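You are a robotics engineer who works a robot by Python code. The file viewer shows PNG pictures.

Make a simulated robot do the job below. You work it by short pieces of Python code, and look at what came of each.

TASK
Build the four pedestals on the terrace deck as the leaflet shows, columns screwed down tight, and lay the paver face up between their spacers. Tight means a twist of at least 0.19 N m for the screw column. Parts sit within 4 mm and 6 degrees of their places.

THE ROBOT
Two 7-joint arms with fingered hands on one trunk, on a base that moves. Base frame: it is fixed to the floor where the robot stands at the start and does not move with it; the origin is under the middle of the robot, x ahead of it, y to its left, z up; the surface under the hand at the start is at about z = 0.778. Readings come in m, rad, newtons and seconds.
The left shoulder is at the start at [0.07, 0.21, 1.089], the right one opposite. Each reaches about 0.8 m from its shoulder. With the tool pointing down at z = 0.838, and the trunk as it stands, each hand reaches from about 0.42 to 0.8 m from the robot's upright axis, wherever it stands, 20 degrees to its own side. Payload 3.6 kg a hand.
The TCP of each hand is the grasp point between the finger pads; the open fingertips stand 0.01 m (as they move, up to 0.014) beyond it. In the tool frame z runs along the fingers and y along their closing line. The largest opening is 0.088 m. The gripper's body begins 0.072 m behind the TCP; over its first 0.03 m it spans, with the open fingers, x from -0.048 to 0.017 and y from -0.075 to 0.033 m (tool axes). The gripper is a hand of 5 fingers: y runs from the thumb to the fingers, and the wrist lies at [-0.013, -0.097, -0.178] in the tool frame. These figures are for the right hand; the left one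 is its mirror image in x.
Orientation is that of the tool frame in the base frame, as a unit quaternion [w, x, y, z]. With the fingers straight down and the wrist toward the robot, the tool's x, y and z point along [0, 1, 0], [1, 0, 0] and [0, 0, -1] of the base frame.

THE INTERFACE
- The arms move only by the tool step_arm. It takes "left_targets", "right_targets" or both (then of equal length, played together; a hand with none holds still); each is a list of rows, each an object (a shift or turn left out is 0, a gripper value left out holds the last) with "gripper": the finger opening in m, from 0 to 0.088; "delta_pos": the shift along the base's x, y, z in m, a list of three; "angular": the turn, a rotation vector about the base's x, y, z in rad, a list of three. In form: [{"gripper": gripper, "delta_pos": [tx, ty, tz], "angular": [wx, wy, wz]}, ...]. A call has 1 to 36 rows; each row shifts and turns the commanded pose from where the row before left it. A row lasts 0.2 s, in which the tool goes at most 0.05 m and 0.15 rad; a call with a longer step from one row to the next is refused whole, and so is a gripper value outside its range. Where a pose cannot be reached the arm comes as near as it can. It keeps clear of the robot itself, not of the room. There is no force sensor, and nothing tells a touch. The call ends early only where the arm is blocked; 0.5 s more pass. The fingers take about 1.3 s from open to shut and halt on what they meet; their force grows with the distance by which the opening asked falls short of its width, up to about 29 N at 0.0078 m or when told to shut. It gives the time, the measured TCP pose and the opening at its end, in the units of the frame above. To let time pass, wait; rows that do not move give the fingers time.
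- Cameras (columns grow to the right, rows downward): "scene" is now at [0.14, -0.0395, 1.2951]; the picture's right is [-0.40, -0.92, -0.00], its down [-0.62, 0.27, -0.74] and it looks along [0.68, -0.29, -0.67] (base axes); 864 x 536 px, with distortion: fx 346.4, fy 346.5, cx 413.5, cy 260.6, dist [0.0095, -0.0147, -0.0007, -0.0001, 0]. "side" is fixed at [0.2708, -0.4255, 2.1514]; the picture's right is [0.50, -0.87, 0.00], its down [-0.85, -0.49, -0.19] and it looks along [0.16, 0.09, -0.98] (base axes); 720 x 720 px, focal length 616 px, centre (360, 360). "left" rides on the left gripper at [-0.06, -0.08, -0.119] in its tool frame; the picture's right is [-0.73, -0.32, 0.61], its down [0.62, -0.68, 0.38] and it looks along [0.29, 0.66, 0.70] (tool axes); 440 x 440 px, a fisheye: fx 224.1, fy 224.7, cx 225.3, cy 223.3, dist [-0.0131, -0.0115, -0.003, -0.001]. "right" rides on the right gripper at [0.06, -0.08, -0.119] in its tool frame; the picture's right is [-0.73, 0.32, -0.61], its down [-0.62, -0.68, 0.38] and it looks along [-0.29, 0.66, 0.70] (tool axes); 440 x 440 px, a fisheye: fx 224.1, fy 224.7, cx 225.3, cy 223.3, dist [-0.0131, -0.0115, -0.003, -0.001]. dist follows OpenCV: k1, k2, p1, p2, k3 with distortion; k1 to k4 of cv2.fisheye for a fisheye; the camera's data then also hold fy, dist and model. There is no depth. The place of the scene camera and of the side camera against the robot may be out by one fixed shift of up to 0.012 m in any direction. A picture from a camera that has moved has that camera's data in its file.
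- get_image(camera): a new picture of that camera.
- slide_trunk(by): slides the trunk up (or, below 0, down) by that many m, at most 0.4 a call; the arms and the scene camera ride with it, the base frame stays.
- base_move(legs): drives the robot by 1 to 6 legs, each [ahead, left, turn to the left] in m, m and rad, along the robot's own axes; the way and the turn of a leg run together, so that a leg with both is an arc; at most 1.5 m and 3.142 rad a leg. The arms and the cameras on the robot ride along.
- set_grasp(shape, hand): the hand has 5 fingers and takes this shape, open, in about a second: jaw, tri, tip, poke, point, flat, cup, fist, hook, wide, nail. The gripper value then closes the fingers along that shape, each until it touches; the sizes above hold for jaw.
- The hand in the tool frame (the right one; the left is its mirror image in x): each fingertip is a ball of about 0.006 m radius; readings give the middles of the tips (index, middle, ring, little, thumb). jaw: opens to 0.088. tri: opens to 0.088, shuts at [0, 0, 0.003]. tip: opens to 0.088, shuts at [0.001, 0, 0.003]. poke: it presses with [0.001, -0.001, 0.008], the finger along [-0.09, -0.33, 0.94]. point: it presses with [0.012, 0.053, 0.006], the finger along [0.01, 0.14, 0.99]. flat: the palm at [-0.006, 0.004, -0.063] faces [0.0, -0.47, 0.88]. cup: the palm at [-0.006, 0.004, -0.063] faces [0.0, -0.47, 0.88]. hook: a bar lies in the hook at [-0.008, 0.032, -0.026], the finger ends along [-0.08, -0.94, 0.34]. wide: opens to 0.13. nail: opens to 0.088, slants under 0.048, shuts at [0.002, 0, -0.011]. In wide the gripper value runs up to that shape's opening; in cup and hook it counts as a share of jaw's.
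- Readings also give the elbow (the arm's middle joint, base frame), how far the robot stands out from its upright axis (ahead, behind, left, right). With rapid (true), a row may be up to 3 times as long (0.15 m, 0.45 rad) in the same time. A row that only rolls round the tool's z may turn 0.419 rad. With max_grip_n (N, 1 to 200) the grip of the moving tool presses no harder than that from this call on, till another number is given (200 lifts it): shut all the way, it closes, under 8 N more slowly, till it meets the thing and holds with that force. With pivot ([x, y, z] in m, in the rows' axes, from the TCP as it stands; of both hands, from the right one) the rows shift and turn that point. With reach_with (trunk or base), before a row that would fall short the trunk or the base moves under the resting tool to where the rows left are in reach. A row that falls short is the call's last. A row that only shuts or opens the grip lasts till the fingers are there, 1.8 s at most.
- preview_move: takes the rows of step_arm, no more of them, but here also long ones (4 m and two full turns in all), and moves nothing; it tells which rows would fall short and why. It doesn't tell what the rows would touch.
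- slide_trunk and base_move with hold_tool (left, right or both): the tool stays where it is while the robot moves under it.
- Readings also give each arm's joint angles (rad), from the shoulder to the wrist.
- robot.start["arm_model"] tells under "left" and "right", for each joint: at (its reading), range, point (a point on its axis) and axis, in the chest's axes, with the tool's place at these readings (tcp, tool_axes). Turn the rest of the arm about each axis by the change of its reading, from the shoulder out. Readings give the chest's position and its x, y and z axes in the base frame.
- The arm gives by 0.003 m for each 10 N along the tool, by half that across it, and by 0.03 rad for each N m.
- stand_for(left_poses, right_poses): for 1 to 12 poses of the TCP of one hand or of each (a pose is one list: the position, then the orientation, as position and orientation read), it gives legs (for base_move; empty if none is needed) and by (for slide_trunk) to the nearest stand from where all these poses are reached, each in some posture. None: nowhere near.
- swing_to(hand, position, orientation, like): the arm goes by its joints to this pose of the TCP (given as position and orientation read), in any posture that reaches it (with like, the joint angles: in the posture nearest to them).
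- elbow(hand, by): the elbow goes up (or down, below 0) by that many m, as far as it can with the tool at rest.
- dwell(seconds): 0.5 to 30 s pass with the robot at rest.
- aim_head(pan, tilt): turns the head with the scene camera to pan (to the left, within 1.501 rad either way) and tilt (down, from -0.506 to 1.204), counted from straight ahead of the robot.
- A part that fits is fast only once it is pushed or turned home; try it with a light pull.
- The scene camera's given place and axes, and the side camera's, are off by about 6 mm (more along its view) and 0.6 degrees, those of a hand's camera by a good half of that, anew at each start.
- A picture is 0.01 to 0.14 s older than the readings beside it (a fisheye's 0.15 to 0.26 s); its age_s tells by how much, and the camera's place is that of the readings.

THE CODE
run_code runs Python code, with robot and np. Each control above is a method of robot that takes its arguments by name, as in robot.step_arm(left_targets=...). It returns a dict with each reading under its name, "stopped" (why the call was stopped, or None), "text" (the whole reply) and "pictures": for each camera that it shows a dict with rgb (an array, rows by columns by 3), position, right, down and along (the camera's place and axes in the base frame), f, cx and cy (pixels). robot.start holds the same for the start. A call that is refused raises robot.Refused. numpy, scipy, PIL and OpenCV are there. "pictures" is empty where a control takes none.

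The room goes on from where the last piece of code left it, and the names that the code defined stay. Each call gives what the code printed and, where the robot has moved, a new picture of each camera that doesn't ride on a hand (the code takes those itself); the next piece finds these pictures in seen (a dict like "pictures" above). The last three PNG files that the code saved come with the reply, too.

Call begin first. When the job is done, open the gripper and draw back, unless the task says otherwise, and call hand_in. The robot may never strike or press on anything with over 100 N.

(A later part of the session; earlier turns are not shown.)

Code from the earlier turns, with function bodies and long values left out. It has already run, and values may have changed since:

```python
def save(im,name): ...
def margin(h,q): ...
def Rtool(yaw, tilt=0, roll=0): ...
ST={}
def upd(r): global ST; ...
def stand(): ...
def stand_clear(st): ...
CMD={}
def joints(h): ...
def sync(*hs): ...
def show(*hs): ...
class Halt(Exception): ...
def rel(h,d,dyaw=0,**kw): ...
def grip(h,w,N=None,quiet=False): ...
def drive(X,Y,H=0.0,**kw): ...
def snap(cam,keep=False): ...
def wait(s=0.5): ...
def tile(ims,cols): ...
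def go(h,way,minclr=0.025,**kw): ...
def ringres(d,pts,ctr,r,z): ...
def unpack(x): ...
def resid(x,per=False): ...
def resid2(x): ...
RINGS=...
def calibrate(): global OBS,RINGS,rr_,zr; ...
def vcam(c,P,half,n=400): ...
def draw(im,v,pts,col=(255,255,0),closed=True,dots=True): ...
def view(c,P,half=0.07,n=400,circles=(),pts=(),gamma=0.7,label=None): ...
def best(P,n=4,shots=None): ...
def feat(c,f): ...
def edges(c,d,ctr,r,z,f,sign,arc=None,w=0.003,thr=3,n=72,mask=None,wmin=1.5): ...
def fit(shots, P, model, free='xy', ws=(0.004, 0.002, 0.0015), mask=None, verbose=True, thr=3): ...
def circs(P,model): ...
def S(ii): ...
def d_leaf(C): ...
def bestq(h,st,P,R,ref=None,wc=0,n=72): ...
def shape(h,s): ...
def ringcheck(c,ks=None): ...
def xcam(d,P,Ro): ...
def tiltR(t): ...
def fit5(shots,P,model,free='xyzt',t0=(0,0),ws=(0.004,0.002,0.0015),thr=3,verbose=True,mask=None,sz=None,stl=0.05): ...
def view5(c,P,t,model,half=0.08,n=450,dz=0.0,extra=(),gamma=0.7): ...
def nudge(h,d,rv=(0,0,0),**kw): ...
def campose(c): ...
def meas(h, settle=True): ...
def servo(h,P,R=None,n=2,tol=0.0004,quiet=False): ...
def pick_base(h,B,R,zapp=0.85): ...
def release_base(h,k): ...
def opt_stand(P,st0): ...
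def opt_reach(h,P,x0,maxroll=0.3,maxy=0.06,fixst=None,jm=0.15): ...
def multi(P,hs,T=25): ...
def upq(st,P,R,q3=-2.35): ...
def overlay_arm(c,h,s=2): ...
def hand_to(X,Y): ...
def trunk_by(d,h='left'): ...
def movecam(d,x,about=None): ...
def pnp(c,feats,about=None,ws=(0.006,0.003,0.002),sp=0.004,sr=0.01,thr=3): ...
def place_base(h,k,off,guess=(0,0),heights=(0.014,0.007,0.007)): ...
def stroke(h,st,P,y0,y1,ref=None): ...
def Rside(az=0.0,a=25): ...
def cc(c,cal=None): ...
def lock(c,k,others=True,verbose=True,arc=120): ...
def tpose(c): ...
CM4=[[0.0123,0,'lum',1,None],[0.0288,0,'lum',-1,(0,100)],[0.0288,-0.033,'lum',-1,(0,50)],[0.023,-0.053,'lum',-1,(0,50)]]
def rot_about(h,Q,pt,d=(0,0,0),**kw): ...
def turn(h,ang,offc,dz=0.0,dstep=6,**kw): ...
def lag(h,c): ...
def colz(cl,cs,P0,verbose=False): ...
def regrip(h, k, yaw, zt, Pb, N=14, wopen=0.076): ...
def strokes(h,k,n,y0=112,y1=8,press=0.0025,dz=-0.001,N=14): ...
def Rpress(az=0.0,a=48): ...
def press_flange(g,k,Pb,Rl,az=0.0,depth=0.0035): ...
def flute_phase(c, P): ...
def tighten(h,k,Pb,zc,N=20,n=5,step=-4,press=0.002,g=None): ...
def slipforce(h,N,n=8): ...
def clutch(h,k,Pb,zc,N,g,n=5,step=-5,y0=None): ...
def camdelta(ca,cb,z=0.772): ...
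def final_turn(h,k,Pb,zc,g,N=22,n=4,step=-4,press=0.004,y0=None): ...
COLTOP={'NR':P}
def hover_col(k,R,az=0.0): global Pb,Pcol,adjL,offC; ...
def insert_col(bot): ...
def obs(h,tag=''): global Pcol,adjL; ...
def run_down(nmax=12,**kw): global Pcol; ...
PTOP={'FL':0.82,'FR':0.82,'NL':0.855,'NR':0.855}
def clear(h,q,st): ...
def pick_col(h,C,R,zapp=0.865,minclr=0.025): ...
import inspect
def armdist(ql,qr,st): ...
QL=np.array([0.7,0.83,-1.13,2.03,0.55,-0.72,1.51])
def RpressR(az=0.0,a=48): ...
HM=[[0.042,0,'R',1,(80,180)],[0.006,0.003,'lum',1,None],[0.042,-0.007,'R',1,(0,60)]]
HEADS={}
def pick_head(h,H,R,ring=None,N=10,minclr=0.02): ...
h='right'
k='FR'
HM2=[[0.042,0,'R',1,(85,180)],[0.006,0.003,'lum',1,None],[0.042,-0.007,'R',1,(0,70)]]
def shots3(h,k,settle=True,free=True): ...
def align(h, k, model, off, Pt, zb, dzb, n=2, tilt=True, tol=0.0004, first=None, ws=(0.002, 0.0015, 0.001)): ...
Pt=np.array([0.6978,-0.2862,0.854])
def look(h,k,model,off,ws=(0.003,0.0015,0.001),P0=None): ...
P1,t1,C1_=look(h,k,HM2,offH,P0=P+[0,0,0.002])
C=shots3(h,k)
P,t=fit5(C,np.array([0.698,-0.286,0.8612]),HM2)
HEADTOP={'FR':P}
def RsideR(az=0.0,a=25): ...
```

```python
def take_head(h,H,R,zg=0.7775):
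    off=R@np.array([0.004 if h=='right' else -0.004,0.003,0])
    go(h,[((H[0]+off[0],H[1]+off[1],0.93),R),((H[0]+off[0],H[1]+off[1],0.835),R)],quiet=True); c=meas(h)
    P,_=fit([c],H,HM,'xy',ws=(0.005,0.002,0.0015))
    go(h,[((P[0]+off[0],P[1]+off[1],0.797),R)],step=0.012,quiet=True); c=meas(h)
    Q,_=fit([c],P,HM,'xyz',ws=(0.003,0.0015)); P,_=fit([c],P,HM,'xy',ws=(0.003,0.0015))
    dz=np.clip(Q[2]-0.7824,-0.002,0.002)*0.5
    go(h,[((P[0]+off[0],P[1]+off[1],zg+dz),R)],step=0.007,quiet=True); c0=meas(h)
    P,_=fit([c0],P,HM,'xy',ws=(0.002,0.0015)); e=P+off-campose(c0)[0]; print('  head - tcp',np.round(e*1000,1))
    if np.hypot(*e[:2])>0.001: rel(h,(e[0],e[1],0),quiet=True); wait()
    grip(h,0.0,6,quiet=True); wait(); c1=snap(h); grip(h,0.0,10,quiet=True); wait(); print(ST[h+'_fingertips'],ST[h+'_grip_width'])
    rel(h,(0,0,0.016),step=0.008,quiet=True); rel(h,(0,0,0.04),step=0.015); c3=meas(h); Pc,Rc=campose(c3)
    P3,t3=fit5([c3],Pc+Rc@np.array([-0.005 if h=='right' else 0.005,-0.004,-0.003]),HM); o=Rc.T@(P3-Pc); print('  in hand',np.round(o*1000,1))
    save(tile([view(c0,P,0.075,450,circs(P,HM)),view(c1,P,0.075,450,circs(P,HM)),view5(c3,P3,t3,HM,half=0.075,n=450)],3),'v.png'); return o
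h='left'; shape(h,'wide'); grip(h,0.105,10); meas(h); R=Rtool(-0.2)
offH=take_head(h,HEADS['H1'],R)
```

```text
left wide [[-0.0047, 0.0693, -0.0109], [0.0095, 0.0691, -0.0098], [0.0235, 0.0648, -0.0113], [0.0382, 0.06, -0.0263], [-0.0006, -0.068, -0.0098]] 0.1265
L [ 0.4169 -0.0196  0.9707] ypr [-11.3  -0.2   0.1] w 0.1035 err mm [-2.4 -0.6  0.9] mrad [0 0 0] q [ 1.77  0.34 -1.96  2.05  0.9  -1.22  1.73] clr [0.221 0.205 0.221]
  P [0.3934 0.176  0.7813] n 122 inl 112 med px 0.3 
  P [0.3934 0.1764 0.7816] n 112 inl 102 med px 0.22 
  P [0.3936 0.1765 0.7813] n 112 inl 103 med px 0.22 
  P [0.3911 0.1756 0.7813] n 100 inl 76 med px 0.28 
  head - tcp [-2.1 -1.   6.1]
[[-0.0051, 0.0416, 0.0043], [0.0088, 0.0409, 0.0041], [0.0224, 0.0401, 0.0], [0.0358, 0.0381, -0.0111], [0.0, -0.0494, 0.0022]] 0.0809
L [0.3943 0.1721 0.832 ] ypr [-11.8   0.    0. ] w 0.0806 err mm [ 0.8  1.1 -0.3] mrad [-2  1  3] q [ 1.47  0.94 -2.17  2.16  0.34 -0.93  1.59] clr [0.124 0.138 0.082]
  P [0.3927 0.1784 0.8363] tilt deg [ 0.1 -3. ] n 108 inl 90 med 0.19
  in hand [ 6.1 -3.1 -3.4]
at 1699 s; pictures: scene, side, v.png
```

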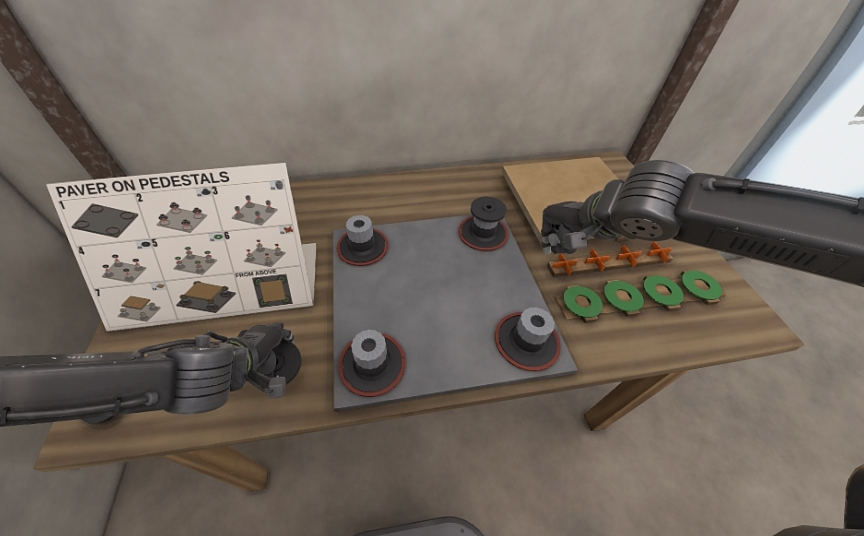

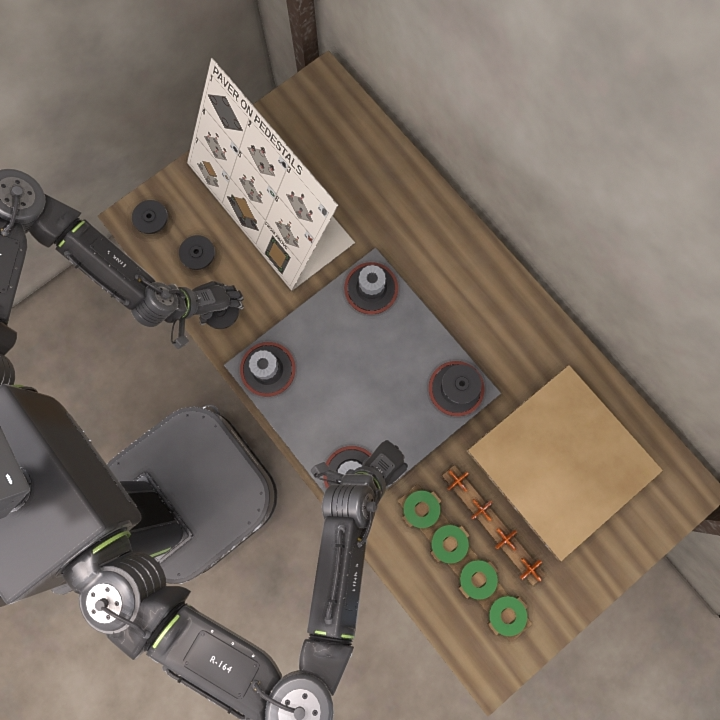

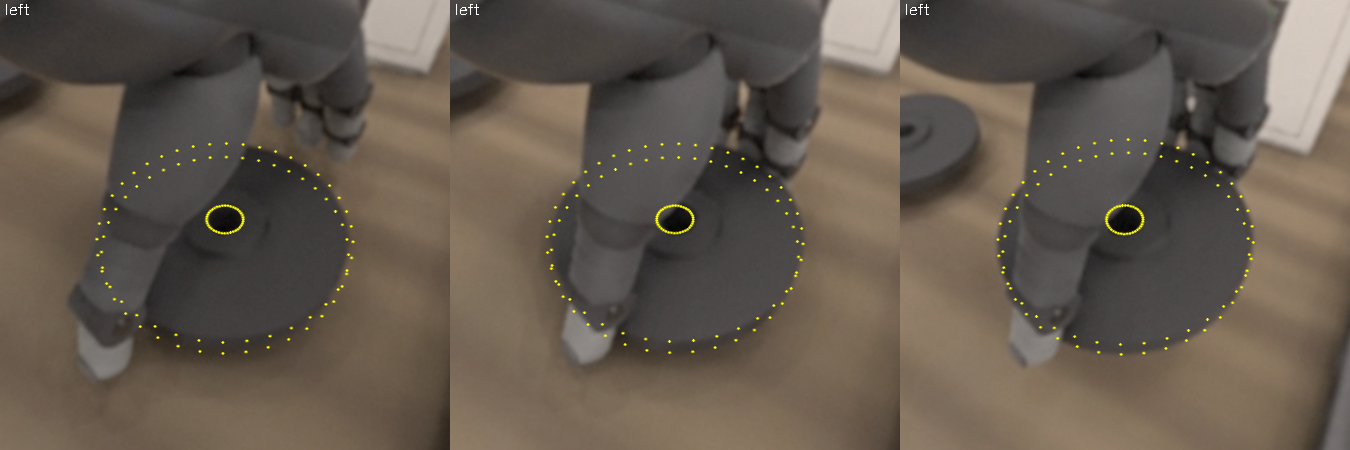

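```python
def drive_ok(X,Y,H=0.0,z=None,minclr=0.025):
    s0=np.array(stand()); s1=np.array([X,Y,H,s0[3] if z is None else z]); m=np.full(3,9.)
    for a in np.linspace(0,1,12):
        s=tuple(s0+(s1-s0)*a)
        for g in ('left','right'): m=np.minimum(m,clear(g,joints(g),s))
        assert stand_clear(s)>0.03
    print('drive clearance',np.round(m,3))
    if m.min()<minclr: raise Halt('drive')
    drive(X,Y,H); meas('left'); meas('right',settle=False)
def put_head(h,k,off,R,obsP=None):
    g='left' if h=='right' else 'right'; Pt=COLTOP[k].copy(); Pt[2]=0.854
    go(h,[(np.array([Pt[0],Pt[1],0.925])-R@off,R)],quiet=True)
    Po=np.array([*RINGS[k],0.885])+[-0.06,-0.15 if g=='right' else 0.15,0] if obsP is None else obsP
    Ro=RsideR(-0.1,30) if g=='right' else Rside(0.1,30)
    go(g,[(Po+[0,0,0.05],Ro),(Po,Ro)])
    C=shots3(h,k); Q,_=fit5(C,Pt,CM4[:3],'xyz',ws=(0.002,0.0015,0.001)); Pt[:2]=Q[:2]
    off,P,t,C=align(h,k,HM2,off,Pt,Pt[2]+0.004,-0.020,n=2,tol=0.0007,ws=(0.003,0.0015,0.001))
    save(tile([view5(c_,P,t,HM2+[[0.012,-0.02]],n=450,half=0.07,dz=-0.03,extra=[(*Pt,0.0123)]) for c_ in C],3),'v.png')
    return off,P,t,Pt
go(h,[((0.41,0.15,0.94),R),((0.45,0.02,0.95),R)])
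drive_ok(0.18,-0.03)
k='FL'; offH,P,t,Pt=put_head(h,k,offH,R)
```

```text
L [0.4482 0.0203 0.9506] ypr [-11.3  -0.1   0.1] w 0.078 err mm [-1.8  0.3  0.6] mrad [ 2 -1  3] q [ 1.73  0.47 -1.96  2.01  0.86 -1.15  1.59] clr [0.167 0.186 0.201]
drive clearance [0.092 0.186 0.201]
stand [ 0.1786 -0.0292 -0.0055  1.1967] odo [0.1551, -0.088, -0.376]
R [ 0.6376 -0.131   0.8846] ypr [-5.8  0.2 59.9] w 0.0 err mm [-0.6 -0.  -0.4] mrad [-1  3 -1] q [ 0.65  1.07 -1.29  2.03 -0.07 -0.25  2.32] clr [0.275 0.078 0.091]
  P [0.6992 0.0189 0.8541] tilt deg [0. 0.] n 252 inl 228 med 0.17
  part [0.6993 0.0194 0.9265] tilt [ 0.1 -3.6] to go [ -1.4  -0.5 -48.6] off [ 6.1 -3.8 -3.7]
  part [0.6985 0.0186 0.8766] tilt [-1.2 -0.2] to go [0.6 0.7 1.4] off [ 6.1 -3.7 -3.5]
  part [0.6997 0.019  0.8781] tilt [0.1 0.1] to go [-0.5 -0.2 -0.1] off [ 6.3 -3.6 -3.2]
at 1713 s; pictures: scene, side, v.png
```

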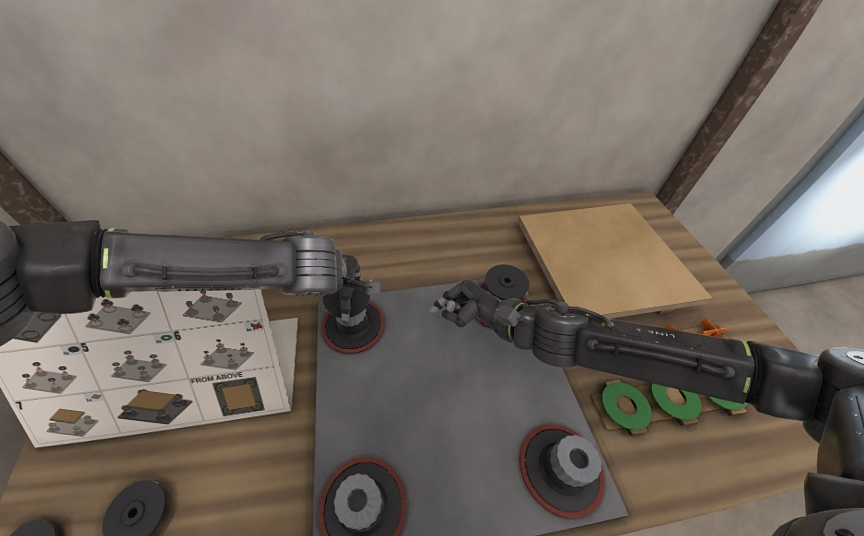

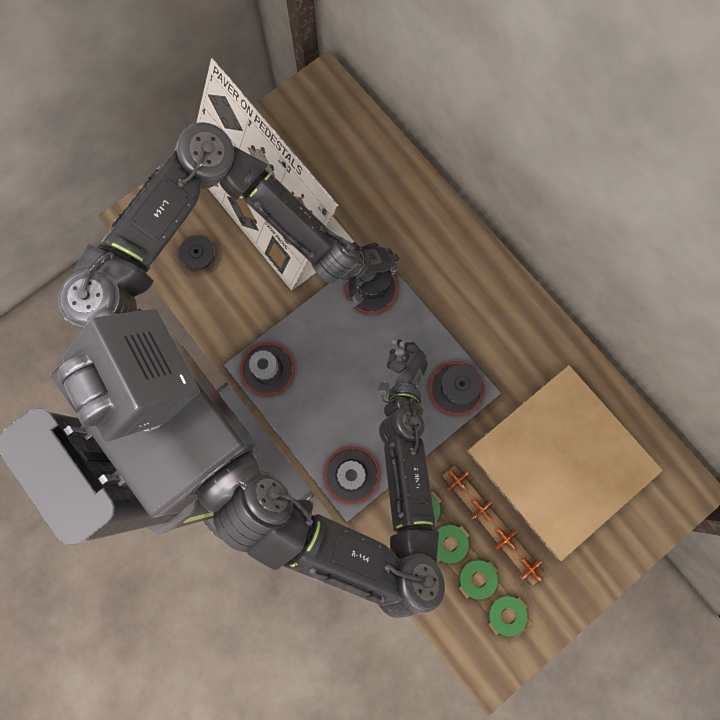

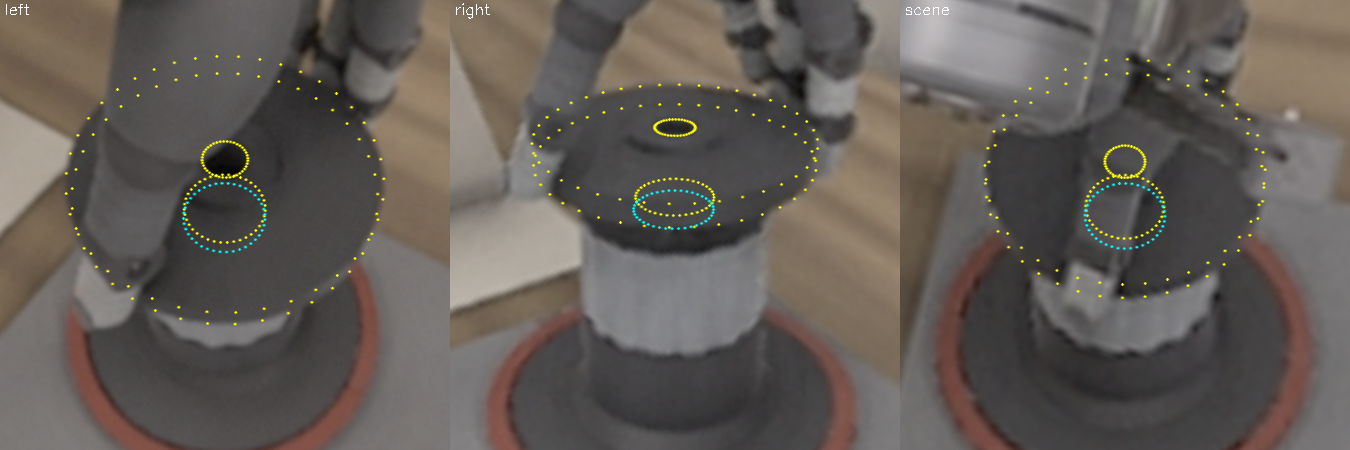

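```python
def seat_head(h,k,off,P,t,Pt):
    bot=P+tiltR(t)@[0,0,-0.02]; e=Pt-bot
    rel(h,(e[0]*0.7,e[1]*0.7,e[2]+0.001),step=0.002,quiet=True)
    rel(h,(0,0,-0.0045),step=0.001,quiet=True); P,t,C=look(h,k,HM2,off)
    if P[2]>0.8722 or np.hypot(*t)>0.06: print('NOT IN'); save(tile([view5(c_,P,t,HM2,n=450,half=0.07,dz=-0.03) for c_ in C],3),'v.png'); return None
    rel(h,(0,0,0.8612-P[2]-0.001),step=0.0015,quiet=True); P,t,C=look(h,k,HM2,off)
    if P[2]>0.8625: print('NOT DOWN'); save(tile([view5(c_,P,t,HM2,n=450,half=0.07,dz=-0.03) for c_ in C],3),'v.png'); return None
    grip(h,0.105,10,quiet=True); rel(h,(0,0,0.015),step=0.008,quiet=True); rel(h,(0,0,0.04),step=0.02,quiet=True)
    C=shots3(h,k); P,t=fit5(C,P,HM2); HEADTOP[k]=P; PTOP[k]=0.865
    save(tile([view5(c_,P,t,HM2[:1],n=450,half=0.07,dz=-0.03) for c_ in C],3),'v.png'); return P
seat_head(h,k,offH,P,t,Pt)
```

```text
part [0.6981 0.0194 0.87  ] tilt [-0.2 -0.1] off [ 6.5 -3.6 -3.3] lag [-2.1  0.4 -0.6] [ 0.4 -1.7  0.2]
  part [0.6989 0.019  0.8615] tilt [ 0.4 -0.4] off [ 6.5 -3.6 -3.7] lag [-0.5 -0.3  0. ] [ 1.3 -2.7  1.8]
  P [0.6975 0.0196 0.8616] tilt deg [ 0.4 -0.3] n 361 inl 336 med 0.14
at 1723 s; pictures: scene, side, v.png
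```

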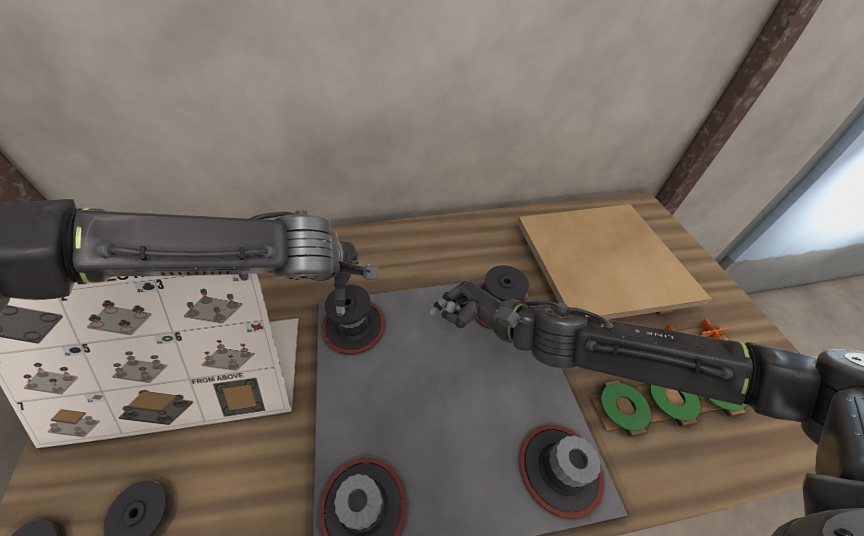

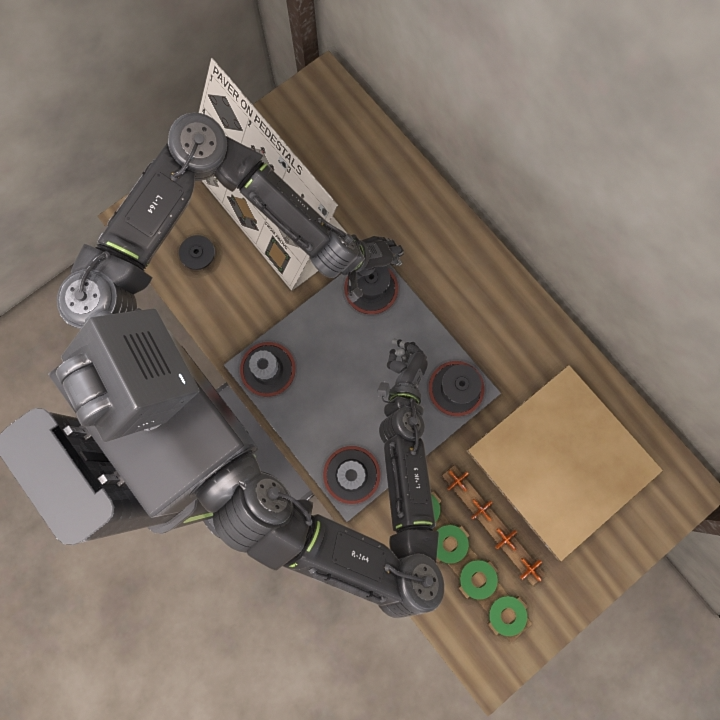

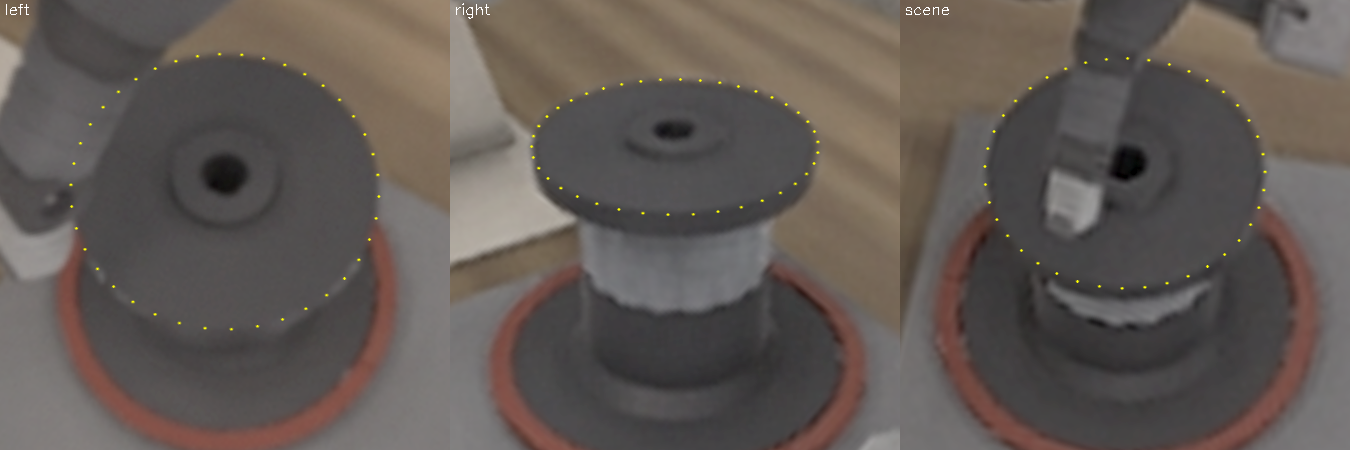

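```python
go('left',[((0.64,0.04,0.96),R)]); go('right',[((0.64,-0.19,0.97),RsideR(-0.1,40))])
drive_ok(-0.04,-0.03); drive_ok(-0.04,0.20)
offH=take_head(h,HEADS['H2'],R)
```

```text
L [0.6377 0.0387 0.96  ] ypr [-11.6  -0.1   0.4] w 0.101 err mm [-2.3 -1.3  0. ] mrad [ 6 -2 -2] q [ 1.76  0.65 -1.99  2.2   0.82 -1.17  1.59] clr [0.057 0.2   0.211]
R [ 0.6387 -0.1888  0.9718] ypr [-6.   0.1 50.1] w 0.0 err mm [-1.3  1.2  1.8] mrad [ 2  1 -4] q [ 1.32  1.32 -1.74  2.22  0.56 -0.34  1.91] clr [0.329 0.16  0.189]
drive clearance [0.056 0.149 0.189]
stand [-0.0392 -0.0304  0.0007  1.1981] odo [-0.0517, -0.0116, -0.366]
drive clearance [0.162 0.149 0.188]
stand [-0.0406  0.2021 -0.0025  1.1978] odo [0.0385, 0.2064, -0.371]
  P [0.4319 0.3472 0.7813] n 122 inl 117 med px 0.16 
  P [0.4323 0.349  0.7813] n 110 inl 103 med px 0.27 
  P [0.4323 0.349  0.7813] n 110 inl 103 med px 0.27 
  P [0.4327 0.3469 0.7813] n 104 inl 84 med px 0.3 
  head - tcp [ 1.  -1.   4.3]
[[-0.0049, 0.0414, 0.0044], [0.0085, 0.0411, 0.0031], [0.0229, 0.0378, 0.0002], [0.0357, 0.039, -0.0109], [-0.0015, -0.0489, 0.0017]] 0.0806
L [0.4339 0.346  0.8328] ypr [-11.6  -0.1  -0.3] w 0.0799 err mm [-0.9  2.9 -0.2] mrad [ 1 -1 -1] q [ 1.48  0.8  -2.13  2.03  0.44 -0.92  1.59] clr [0.088 0.251 0.082]
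  P [0.4328 0.3489 0.8372] tilt deg [ 2.1 -6.3] n 113 inl 85 med 0.3
  in hand [ 3.  -3.3 -4.8]
at 1746 s; pictures: scene, side, v.png
```

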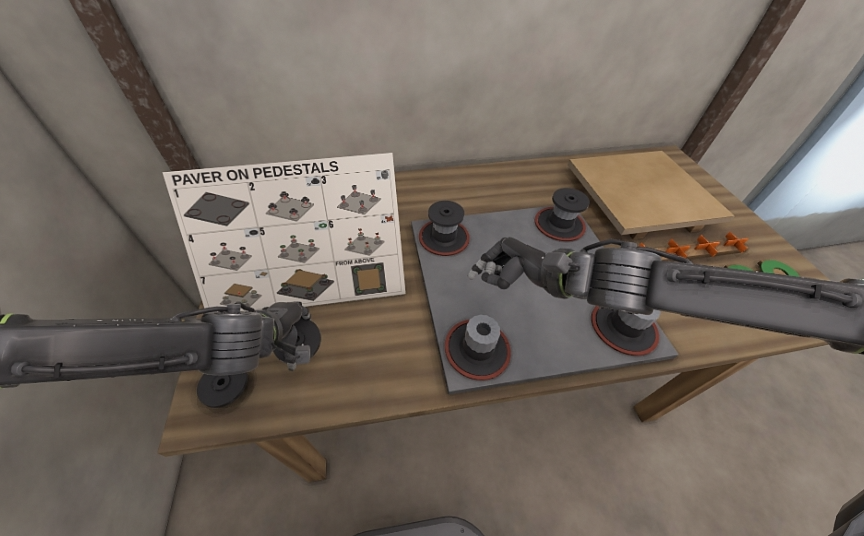

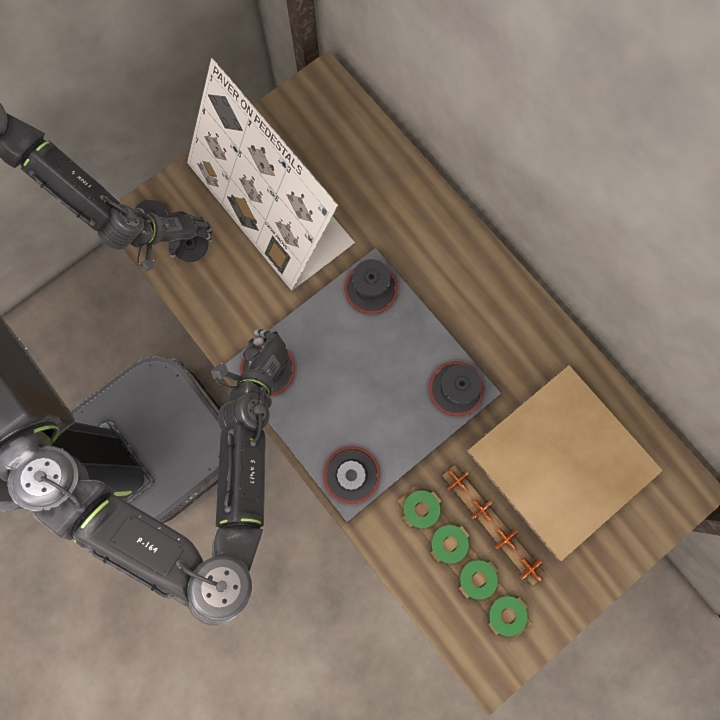

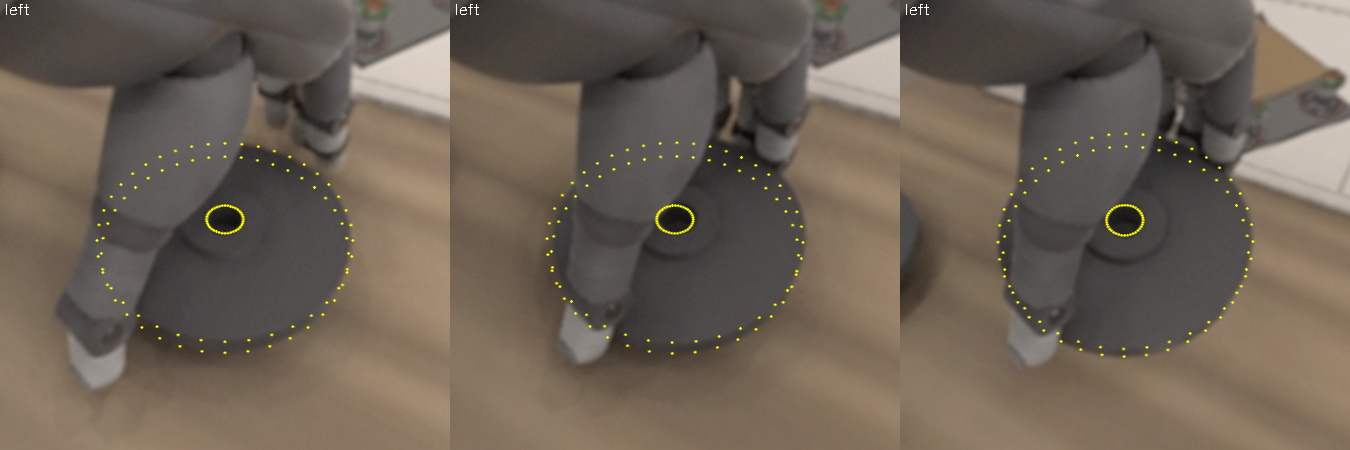

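```python
for i in range(3):
    wait(1.5); c3=snap(h); Pc,Rc=campose(c3); P3,t3=fit5([c3],Pc+Rc@offH,HM,t0=(0.03,-0.1)); print(np.round(Rc.T@(P3-Pc)*1000,1),ST[h+'_fingertips'])
cs=snap('scene'); cr=snap('right')
save(tile([view(c_,P3,0.07,500) for c_ in (c3,cs,cr)],3),'v.png')
```

```text
P [0.433  0.3489 0.8367] tilt deg [ 2.6 -7.6] n 112 inl 80 med 0.21
[ 3.2 -3.1 -4.4] [[-0.0049, 0.0414, 0.0044], [0.0085, 0.0411, 0.0031], [0.0229, 0.0378, 0.0002], [0.0357, 0.039, -0.0109], [-0.0015, -0.0489, 0.0017]]
  P [0.4334 0.3488 0.8366] tilt deg [ 2.5 -8.6] n 109 inl 94 med 0.26
[ 3.2 -2.6 -4.3] [[-0.0049, 0.0414, 0.0044], [0.0093, 0.0394, 0.0043], [0.0229, 0.0374, 0.0006], [0.0357, 0.039, -0.0109], [-0.0015, -0.0489, 0.0017]]
  P [0.4335 0.3489 0.8365] tilt deg [ 2.5 -8.5] n 110 inl 96 med 0.24
[ 3.4 -2.5 -4.3] [[-0.0049, 0.0414, 0.0044], [0.0086, 0.0391, 0.005], [0.023, 0.0369, 0.0016], [0.0357, 0.039, -0.0109], [-0.0015, -0.0489, 0.0017]]
at 1750 s; pictures: scene, side, v.png
```

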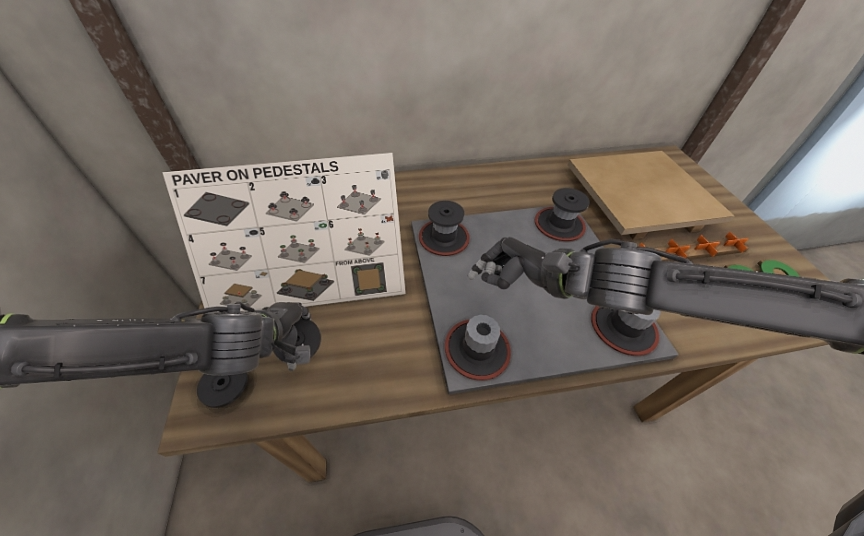

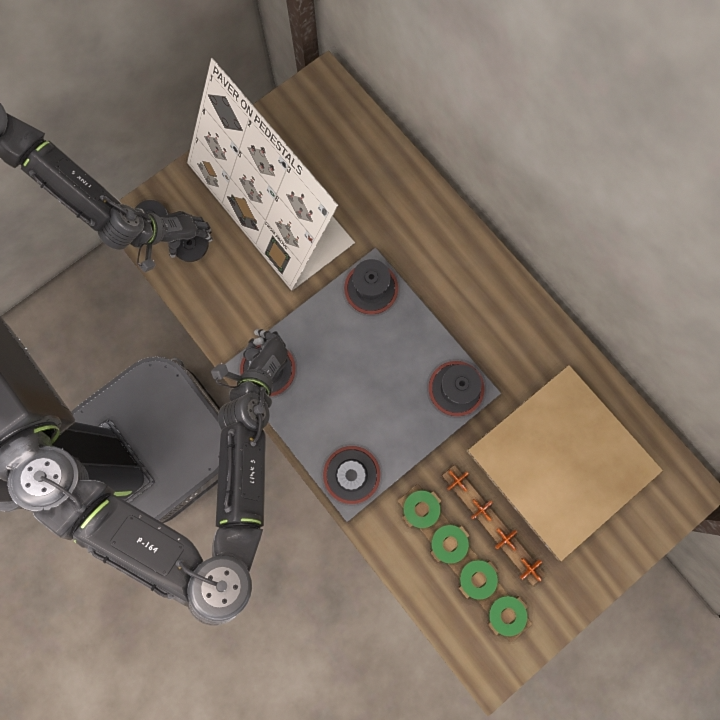

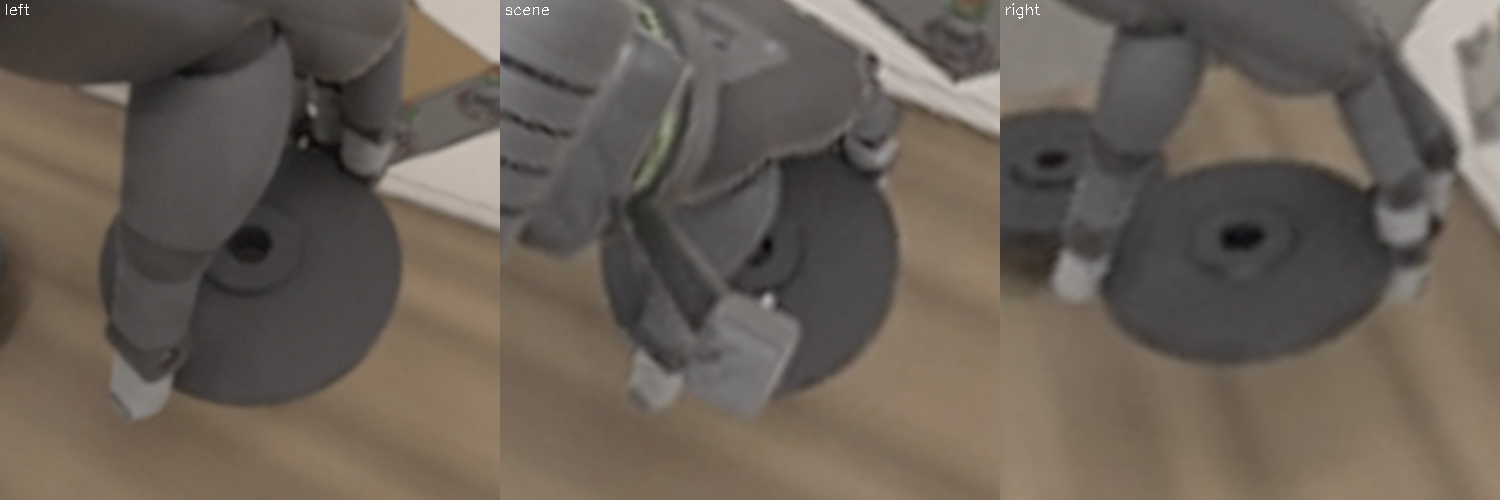

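```python
offH=Rc.T@(P3-Pc); P,t=fit5([c3,cr],P3,HM2,t0=t3,stl=0.2,ws=(0.003,0.0015))
rot_about(h,tiltR(t).T,P+CMD[h][0]-Pc,(0,0,0.790-P[2]),step=0.012)
c3=meas(h); cr=snap('right'); Pc,Rc=campose(c3); P,t=fit5([c3,cr],Pc+Rc@offH,HM2,stl=0.2,ws=(0.003,0.0015))
rot_about(h,tiltR(t).T,P+CMD[h][0]-Pc,(0,0,0.7808-P[2]),step=0.003)
wait(); c4=snap(h); Pc,Rc=campose(c4); P,t=fit5([c4,snap('right')],Pc+Rc@offH,HM2,stl=0.2,ws=(0.003,0.0015)); print(lag(h,c4))
save(tile([view5(c_,P,t,HM2,n=500,half=0.07) for c_ in (c4,snap('right'))],2),'v.png')
```

```text
P [0.4317 0.3479 0.839 ] tilt deg [-0.2 -7.4] n 242 inl 191 med 0.2
L [0.4341 0.3437 0.7828] ypr [-11.7   7.2  -1.7] w 0.079 err mm [-0.  -1.6 -0.3] mrad [-1 -1 -3] q [ 1.42  0.71 -2.15  1.85  0.56 -0.79  1.53] clr [0.059 0.269 0.031]
  P [0.4313 0.3464 0.7906] tilt deg [3.5 1.3] n 231 inl 172 med 0.22
L [0.4343 0.3419 0.7742] ypr [-11.8   5.4  -4.4] w 0.0789 err mm [-0.1 -1.6  0.7] mrad [9 4 3] q [ 1.37  0.73 -2.13  1.83  0.5  -0.73  1.56] clr [0.057 0.265 0.022]
  P [0.4323 0.3461 0.781 ] tilt deg [ 4.2 -3.6] n 203 inl 132 med 0.36
(array([ 0. , -1.1,  0.9]), array([ 7.2,  3.5, -0.3]))
at 1754 s; pictures: scene, side, v.png
```

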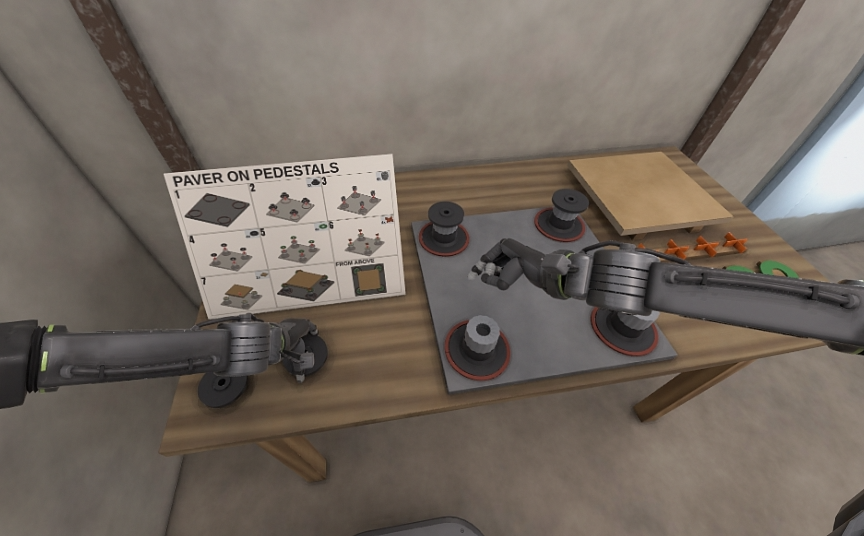

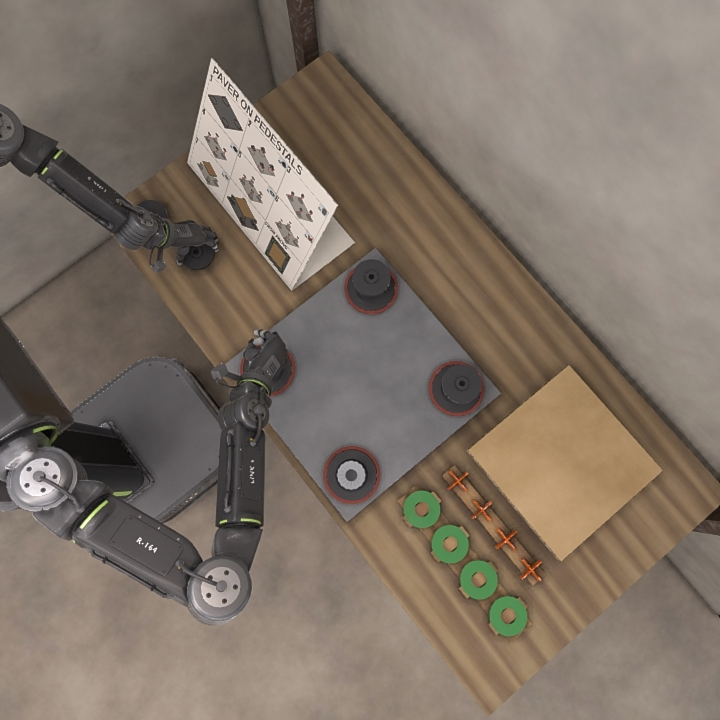

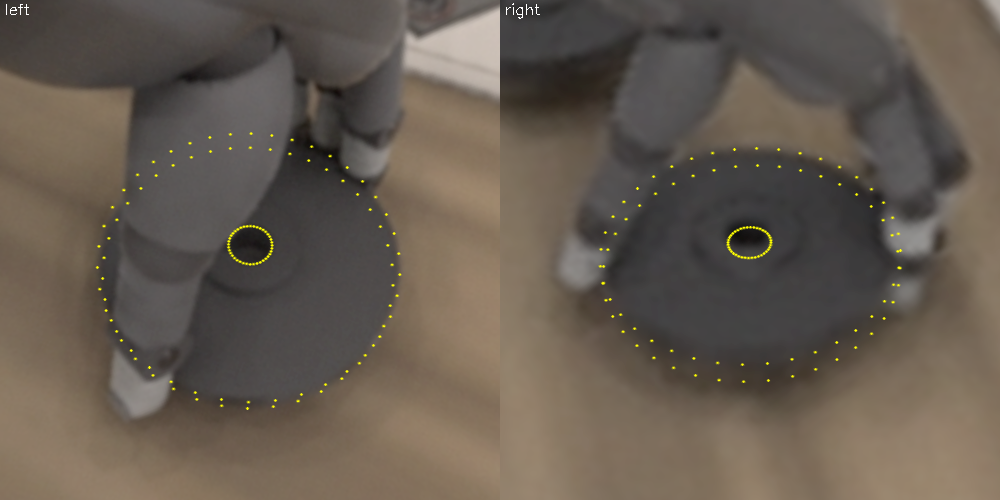

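```python
grip(h,0.105,8); rel(h,(0,0,0.02),step=0.007,quiet=True); go(h,[((0.434,0.344,0.835),R)])
c=meas(h); P,t=fit5([c],HEADS['H2'],HM,ws=(0.005,0.002,0.0015)); HEADS['H2'][:2]=P[:2]
src=inspect.getsource(take_head).replace("grip(h,0.0,10,quiet=True)","grip(h,0.0,7.5,quiet=True)").replace("(H[0]+off[0],H[1]+off[1],0.93),R),","(H[0]+off[0],H[1]+off[1],max(0.835,min(0.93,CMD[h][0][2]))),R),")
exec(src)
Rh=Rtool(-0.2,-0.05)
offH=take_head(h,HEADS['H2'],Rh,zg=0.779)
for i in range(2):
    wait(1.5); c3=snap(h); Pc,Rc=campose(c3); P3,t3=fit5([c3],Pc+Rc@offH,HM); print(np.round(Rc.T@(P3-Pc)*1000,1),ST[h+'_fingertips'])
```

```text
L [0.4344 0.3427 0.7733] ypr [-11.8   5.3  -4.5] w 0.1055 err mm [ 0.  -0.8 -0.2] mrad [6 3 3] q [ 1.36  0.73 -2.13  1.83  0.49 -0.73  1.56] clr [0.055 0.265 0.02 ]
L [0.4342 0.343  0.8344] ypr [-11.2   0.2  -0. ] w 0.1051 err mm [ 0.2 -1.  -0.6] mrad [0 3 5] q [ 1.48  0.79 -2.11  2.04  0.45 -0.94  1.58] clr [0.09  0.251 0.083]
  P [0.4338 0.3471 0.7809] tilt deg [ 0.4 -0.2] n 125 inl 115 med 0.16
  P [0.4327 0.3477 0.7813] n 122 inl 114 med px 0.21 
  P [0.4311 0.3474 0.7798] n 110 inl 97 med px 0.23 
  P [0.43   0.3468 0.7813] n 110 inl 89 med px 0.26 
  P [0.4304 0.3488 0.7813] n 32 inl 12 med px 0.93 
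  head - tcp [-0.   1.1  1.5]
[[-0.0045, 0.0437, 0.0035], [0.0089, 0.0453, 0.0034], [0.0225, 0.0404, -0.0001], [0.0356, 0.0391, -0.0122], [0.0001, -0.0485, 0.0025]] 0.0793
L [0.4332 0.3445 0.8335] ypr [-11.4  -3.1  -0.3] w 0.0794 err mm [ 1.   0.5 -1.5] mrad [ 0  0 -2] q [ 1.45  0.81 -2.11  2.05  0.34 -0.94  1.64] clr [0.093 0.246 0.083]
  P [0.4344 0.3472 0.834 ] tilt deg [-0.9 -1.6] n 108 inl 90 med 0.22
  in hand [ 3.4 -0.1 -1.3]
  P [0.4342 0.3472 0.8341] tilt deg [-1.  -1.6] n 110 inl 94 med 0.2
[ 3.5 -0.2 -1.5] [[-0.0045, 0.0437, 0.0035], [0.0089, 0.0453, 0.0034], [0.0225, 0.0404, -0.0001], [0.0356, 0.0391, -0.0122], [-0.0004, -0.0467, 0.0019]]
  P [0.4342 0.3474 0.8338] tilt deg [-0.9 -1.8] n 110 inl 92 med 0.28
[ 3.6 -0.2 -1.3] [[-0.0041, 0.0438, 0.003], [0.0089, 0.0453, 0.0034], [0.0227, 0.0401, 0.0003], [0.0356, 0.0391, -0.0122], [-0.0001, -0.048, 0.0024]]
at 1773 s; pictures: scene, side, v.png
```

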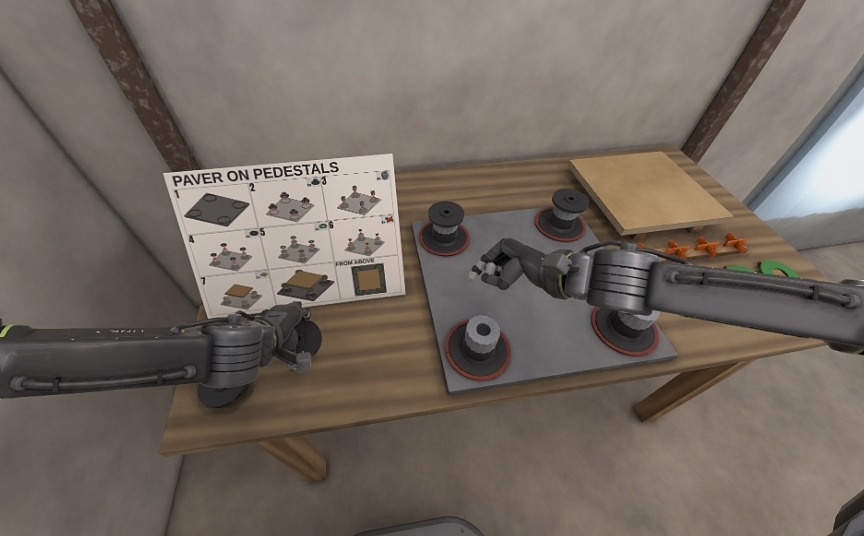

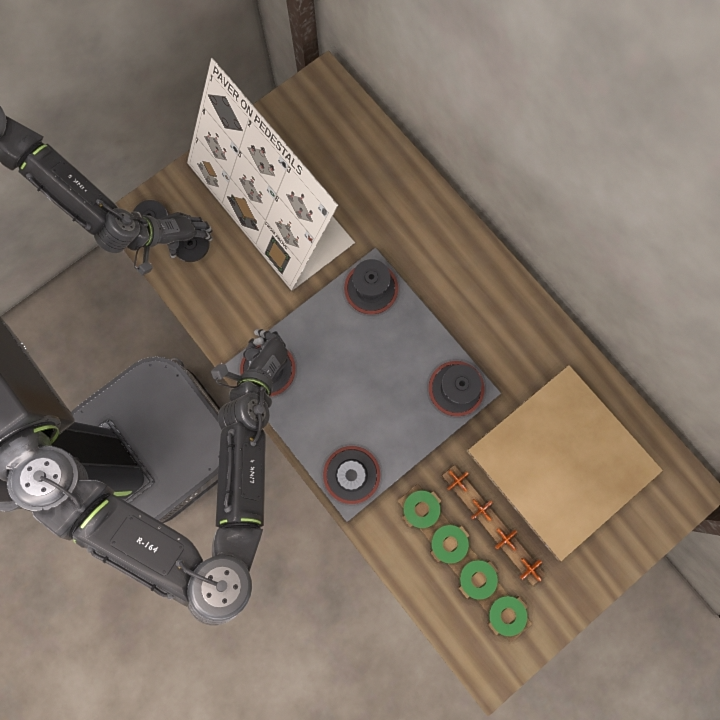

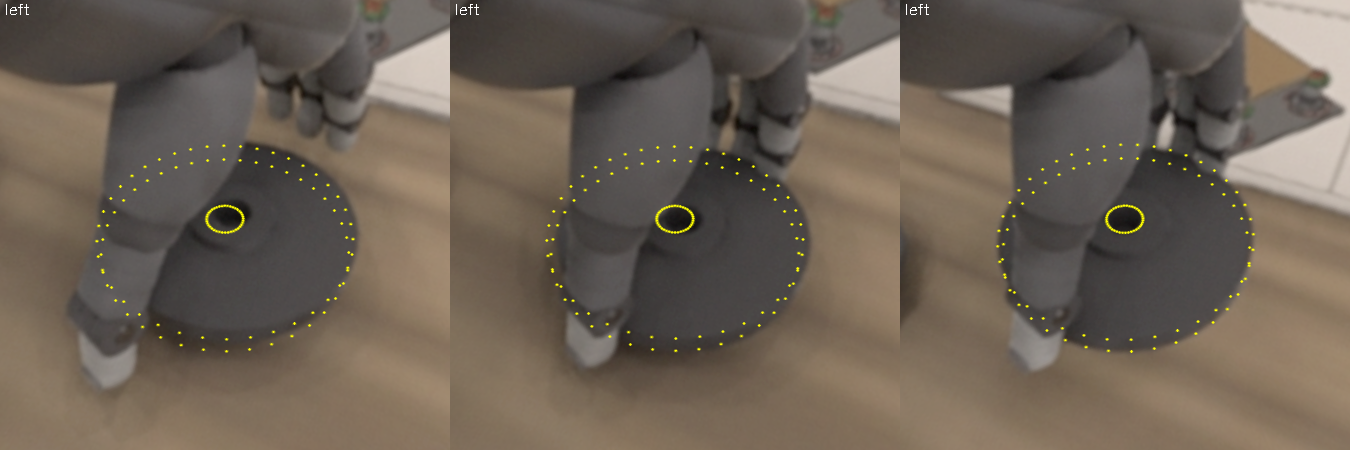

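```python
go(h,[((0.43,0.33,0.94),Rh),((0.43,0.29,0.95),Rh)])
drive_ok(-0.09,-0.37)
k='NR'; offH,P,t,Pt=put_head(h,k,offH,Rh)
```

```text
L [0.4291 0.2901 0.9519] ypr [-11.3  -2.6   0.3] w 0.0554 err mm [-0.9  0.1  1.9] mrad [5 3 4] q [ 1.72  0.72 -1.99  2.22  0.73 -1.15  1.58] clr [0.154 0.27  0.203]
drive clearance [0.154 0.15  0.188]
stand [-0.0918 -0.3721 -0.0036  1.196 ] odo [-0.2248, -0.308, -0.371]
R [ 0.3343 -0.4356  0.8843] ypr [-5.7 -0.1 60. ] w 0.0 err mm [ 0.6  0.7 -0.7] mrad [ 0 -2  1] q [ 0.65  1.03 -1.39  2.14 -0.29 -0.41  2.49] clr [0.616 0.221 0.09 ]
  P [ 0.3927 -0.287   0.8546] tilt deg [0. 0.] n 373 inl 355 med 0.15
  part [ 0.3892 -0.2869  0.9259] tilt [-0.2 -2.3] to go [  2.7  -0.1 -47.9] off [ 1.1 -3.  -0.8]
  part [ 0.3953 -0.2866  0.8719] tilt [-1.5  0.5] to go [-2.5  0.1  6.1] off [ 3.3 -1.   3.7]
  part [ 0.3927 -0.2872  0.8781] tilt [-1.3 -0.4] to go [-0.1  0.6 -0.1] off [ 2.9 -0.3  3.3]
at 1787 s; pictures: scene, side, v.png
```

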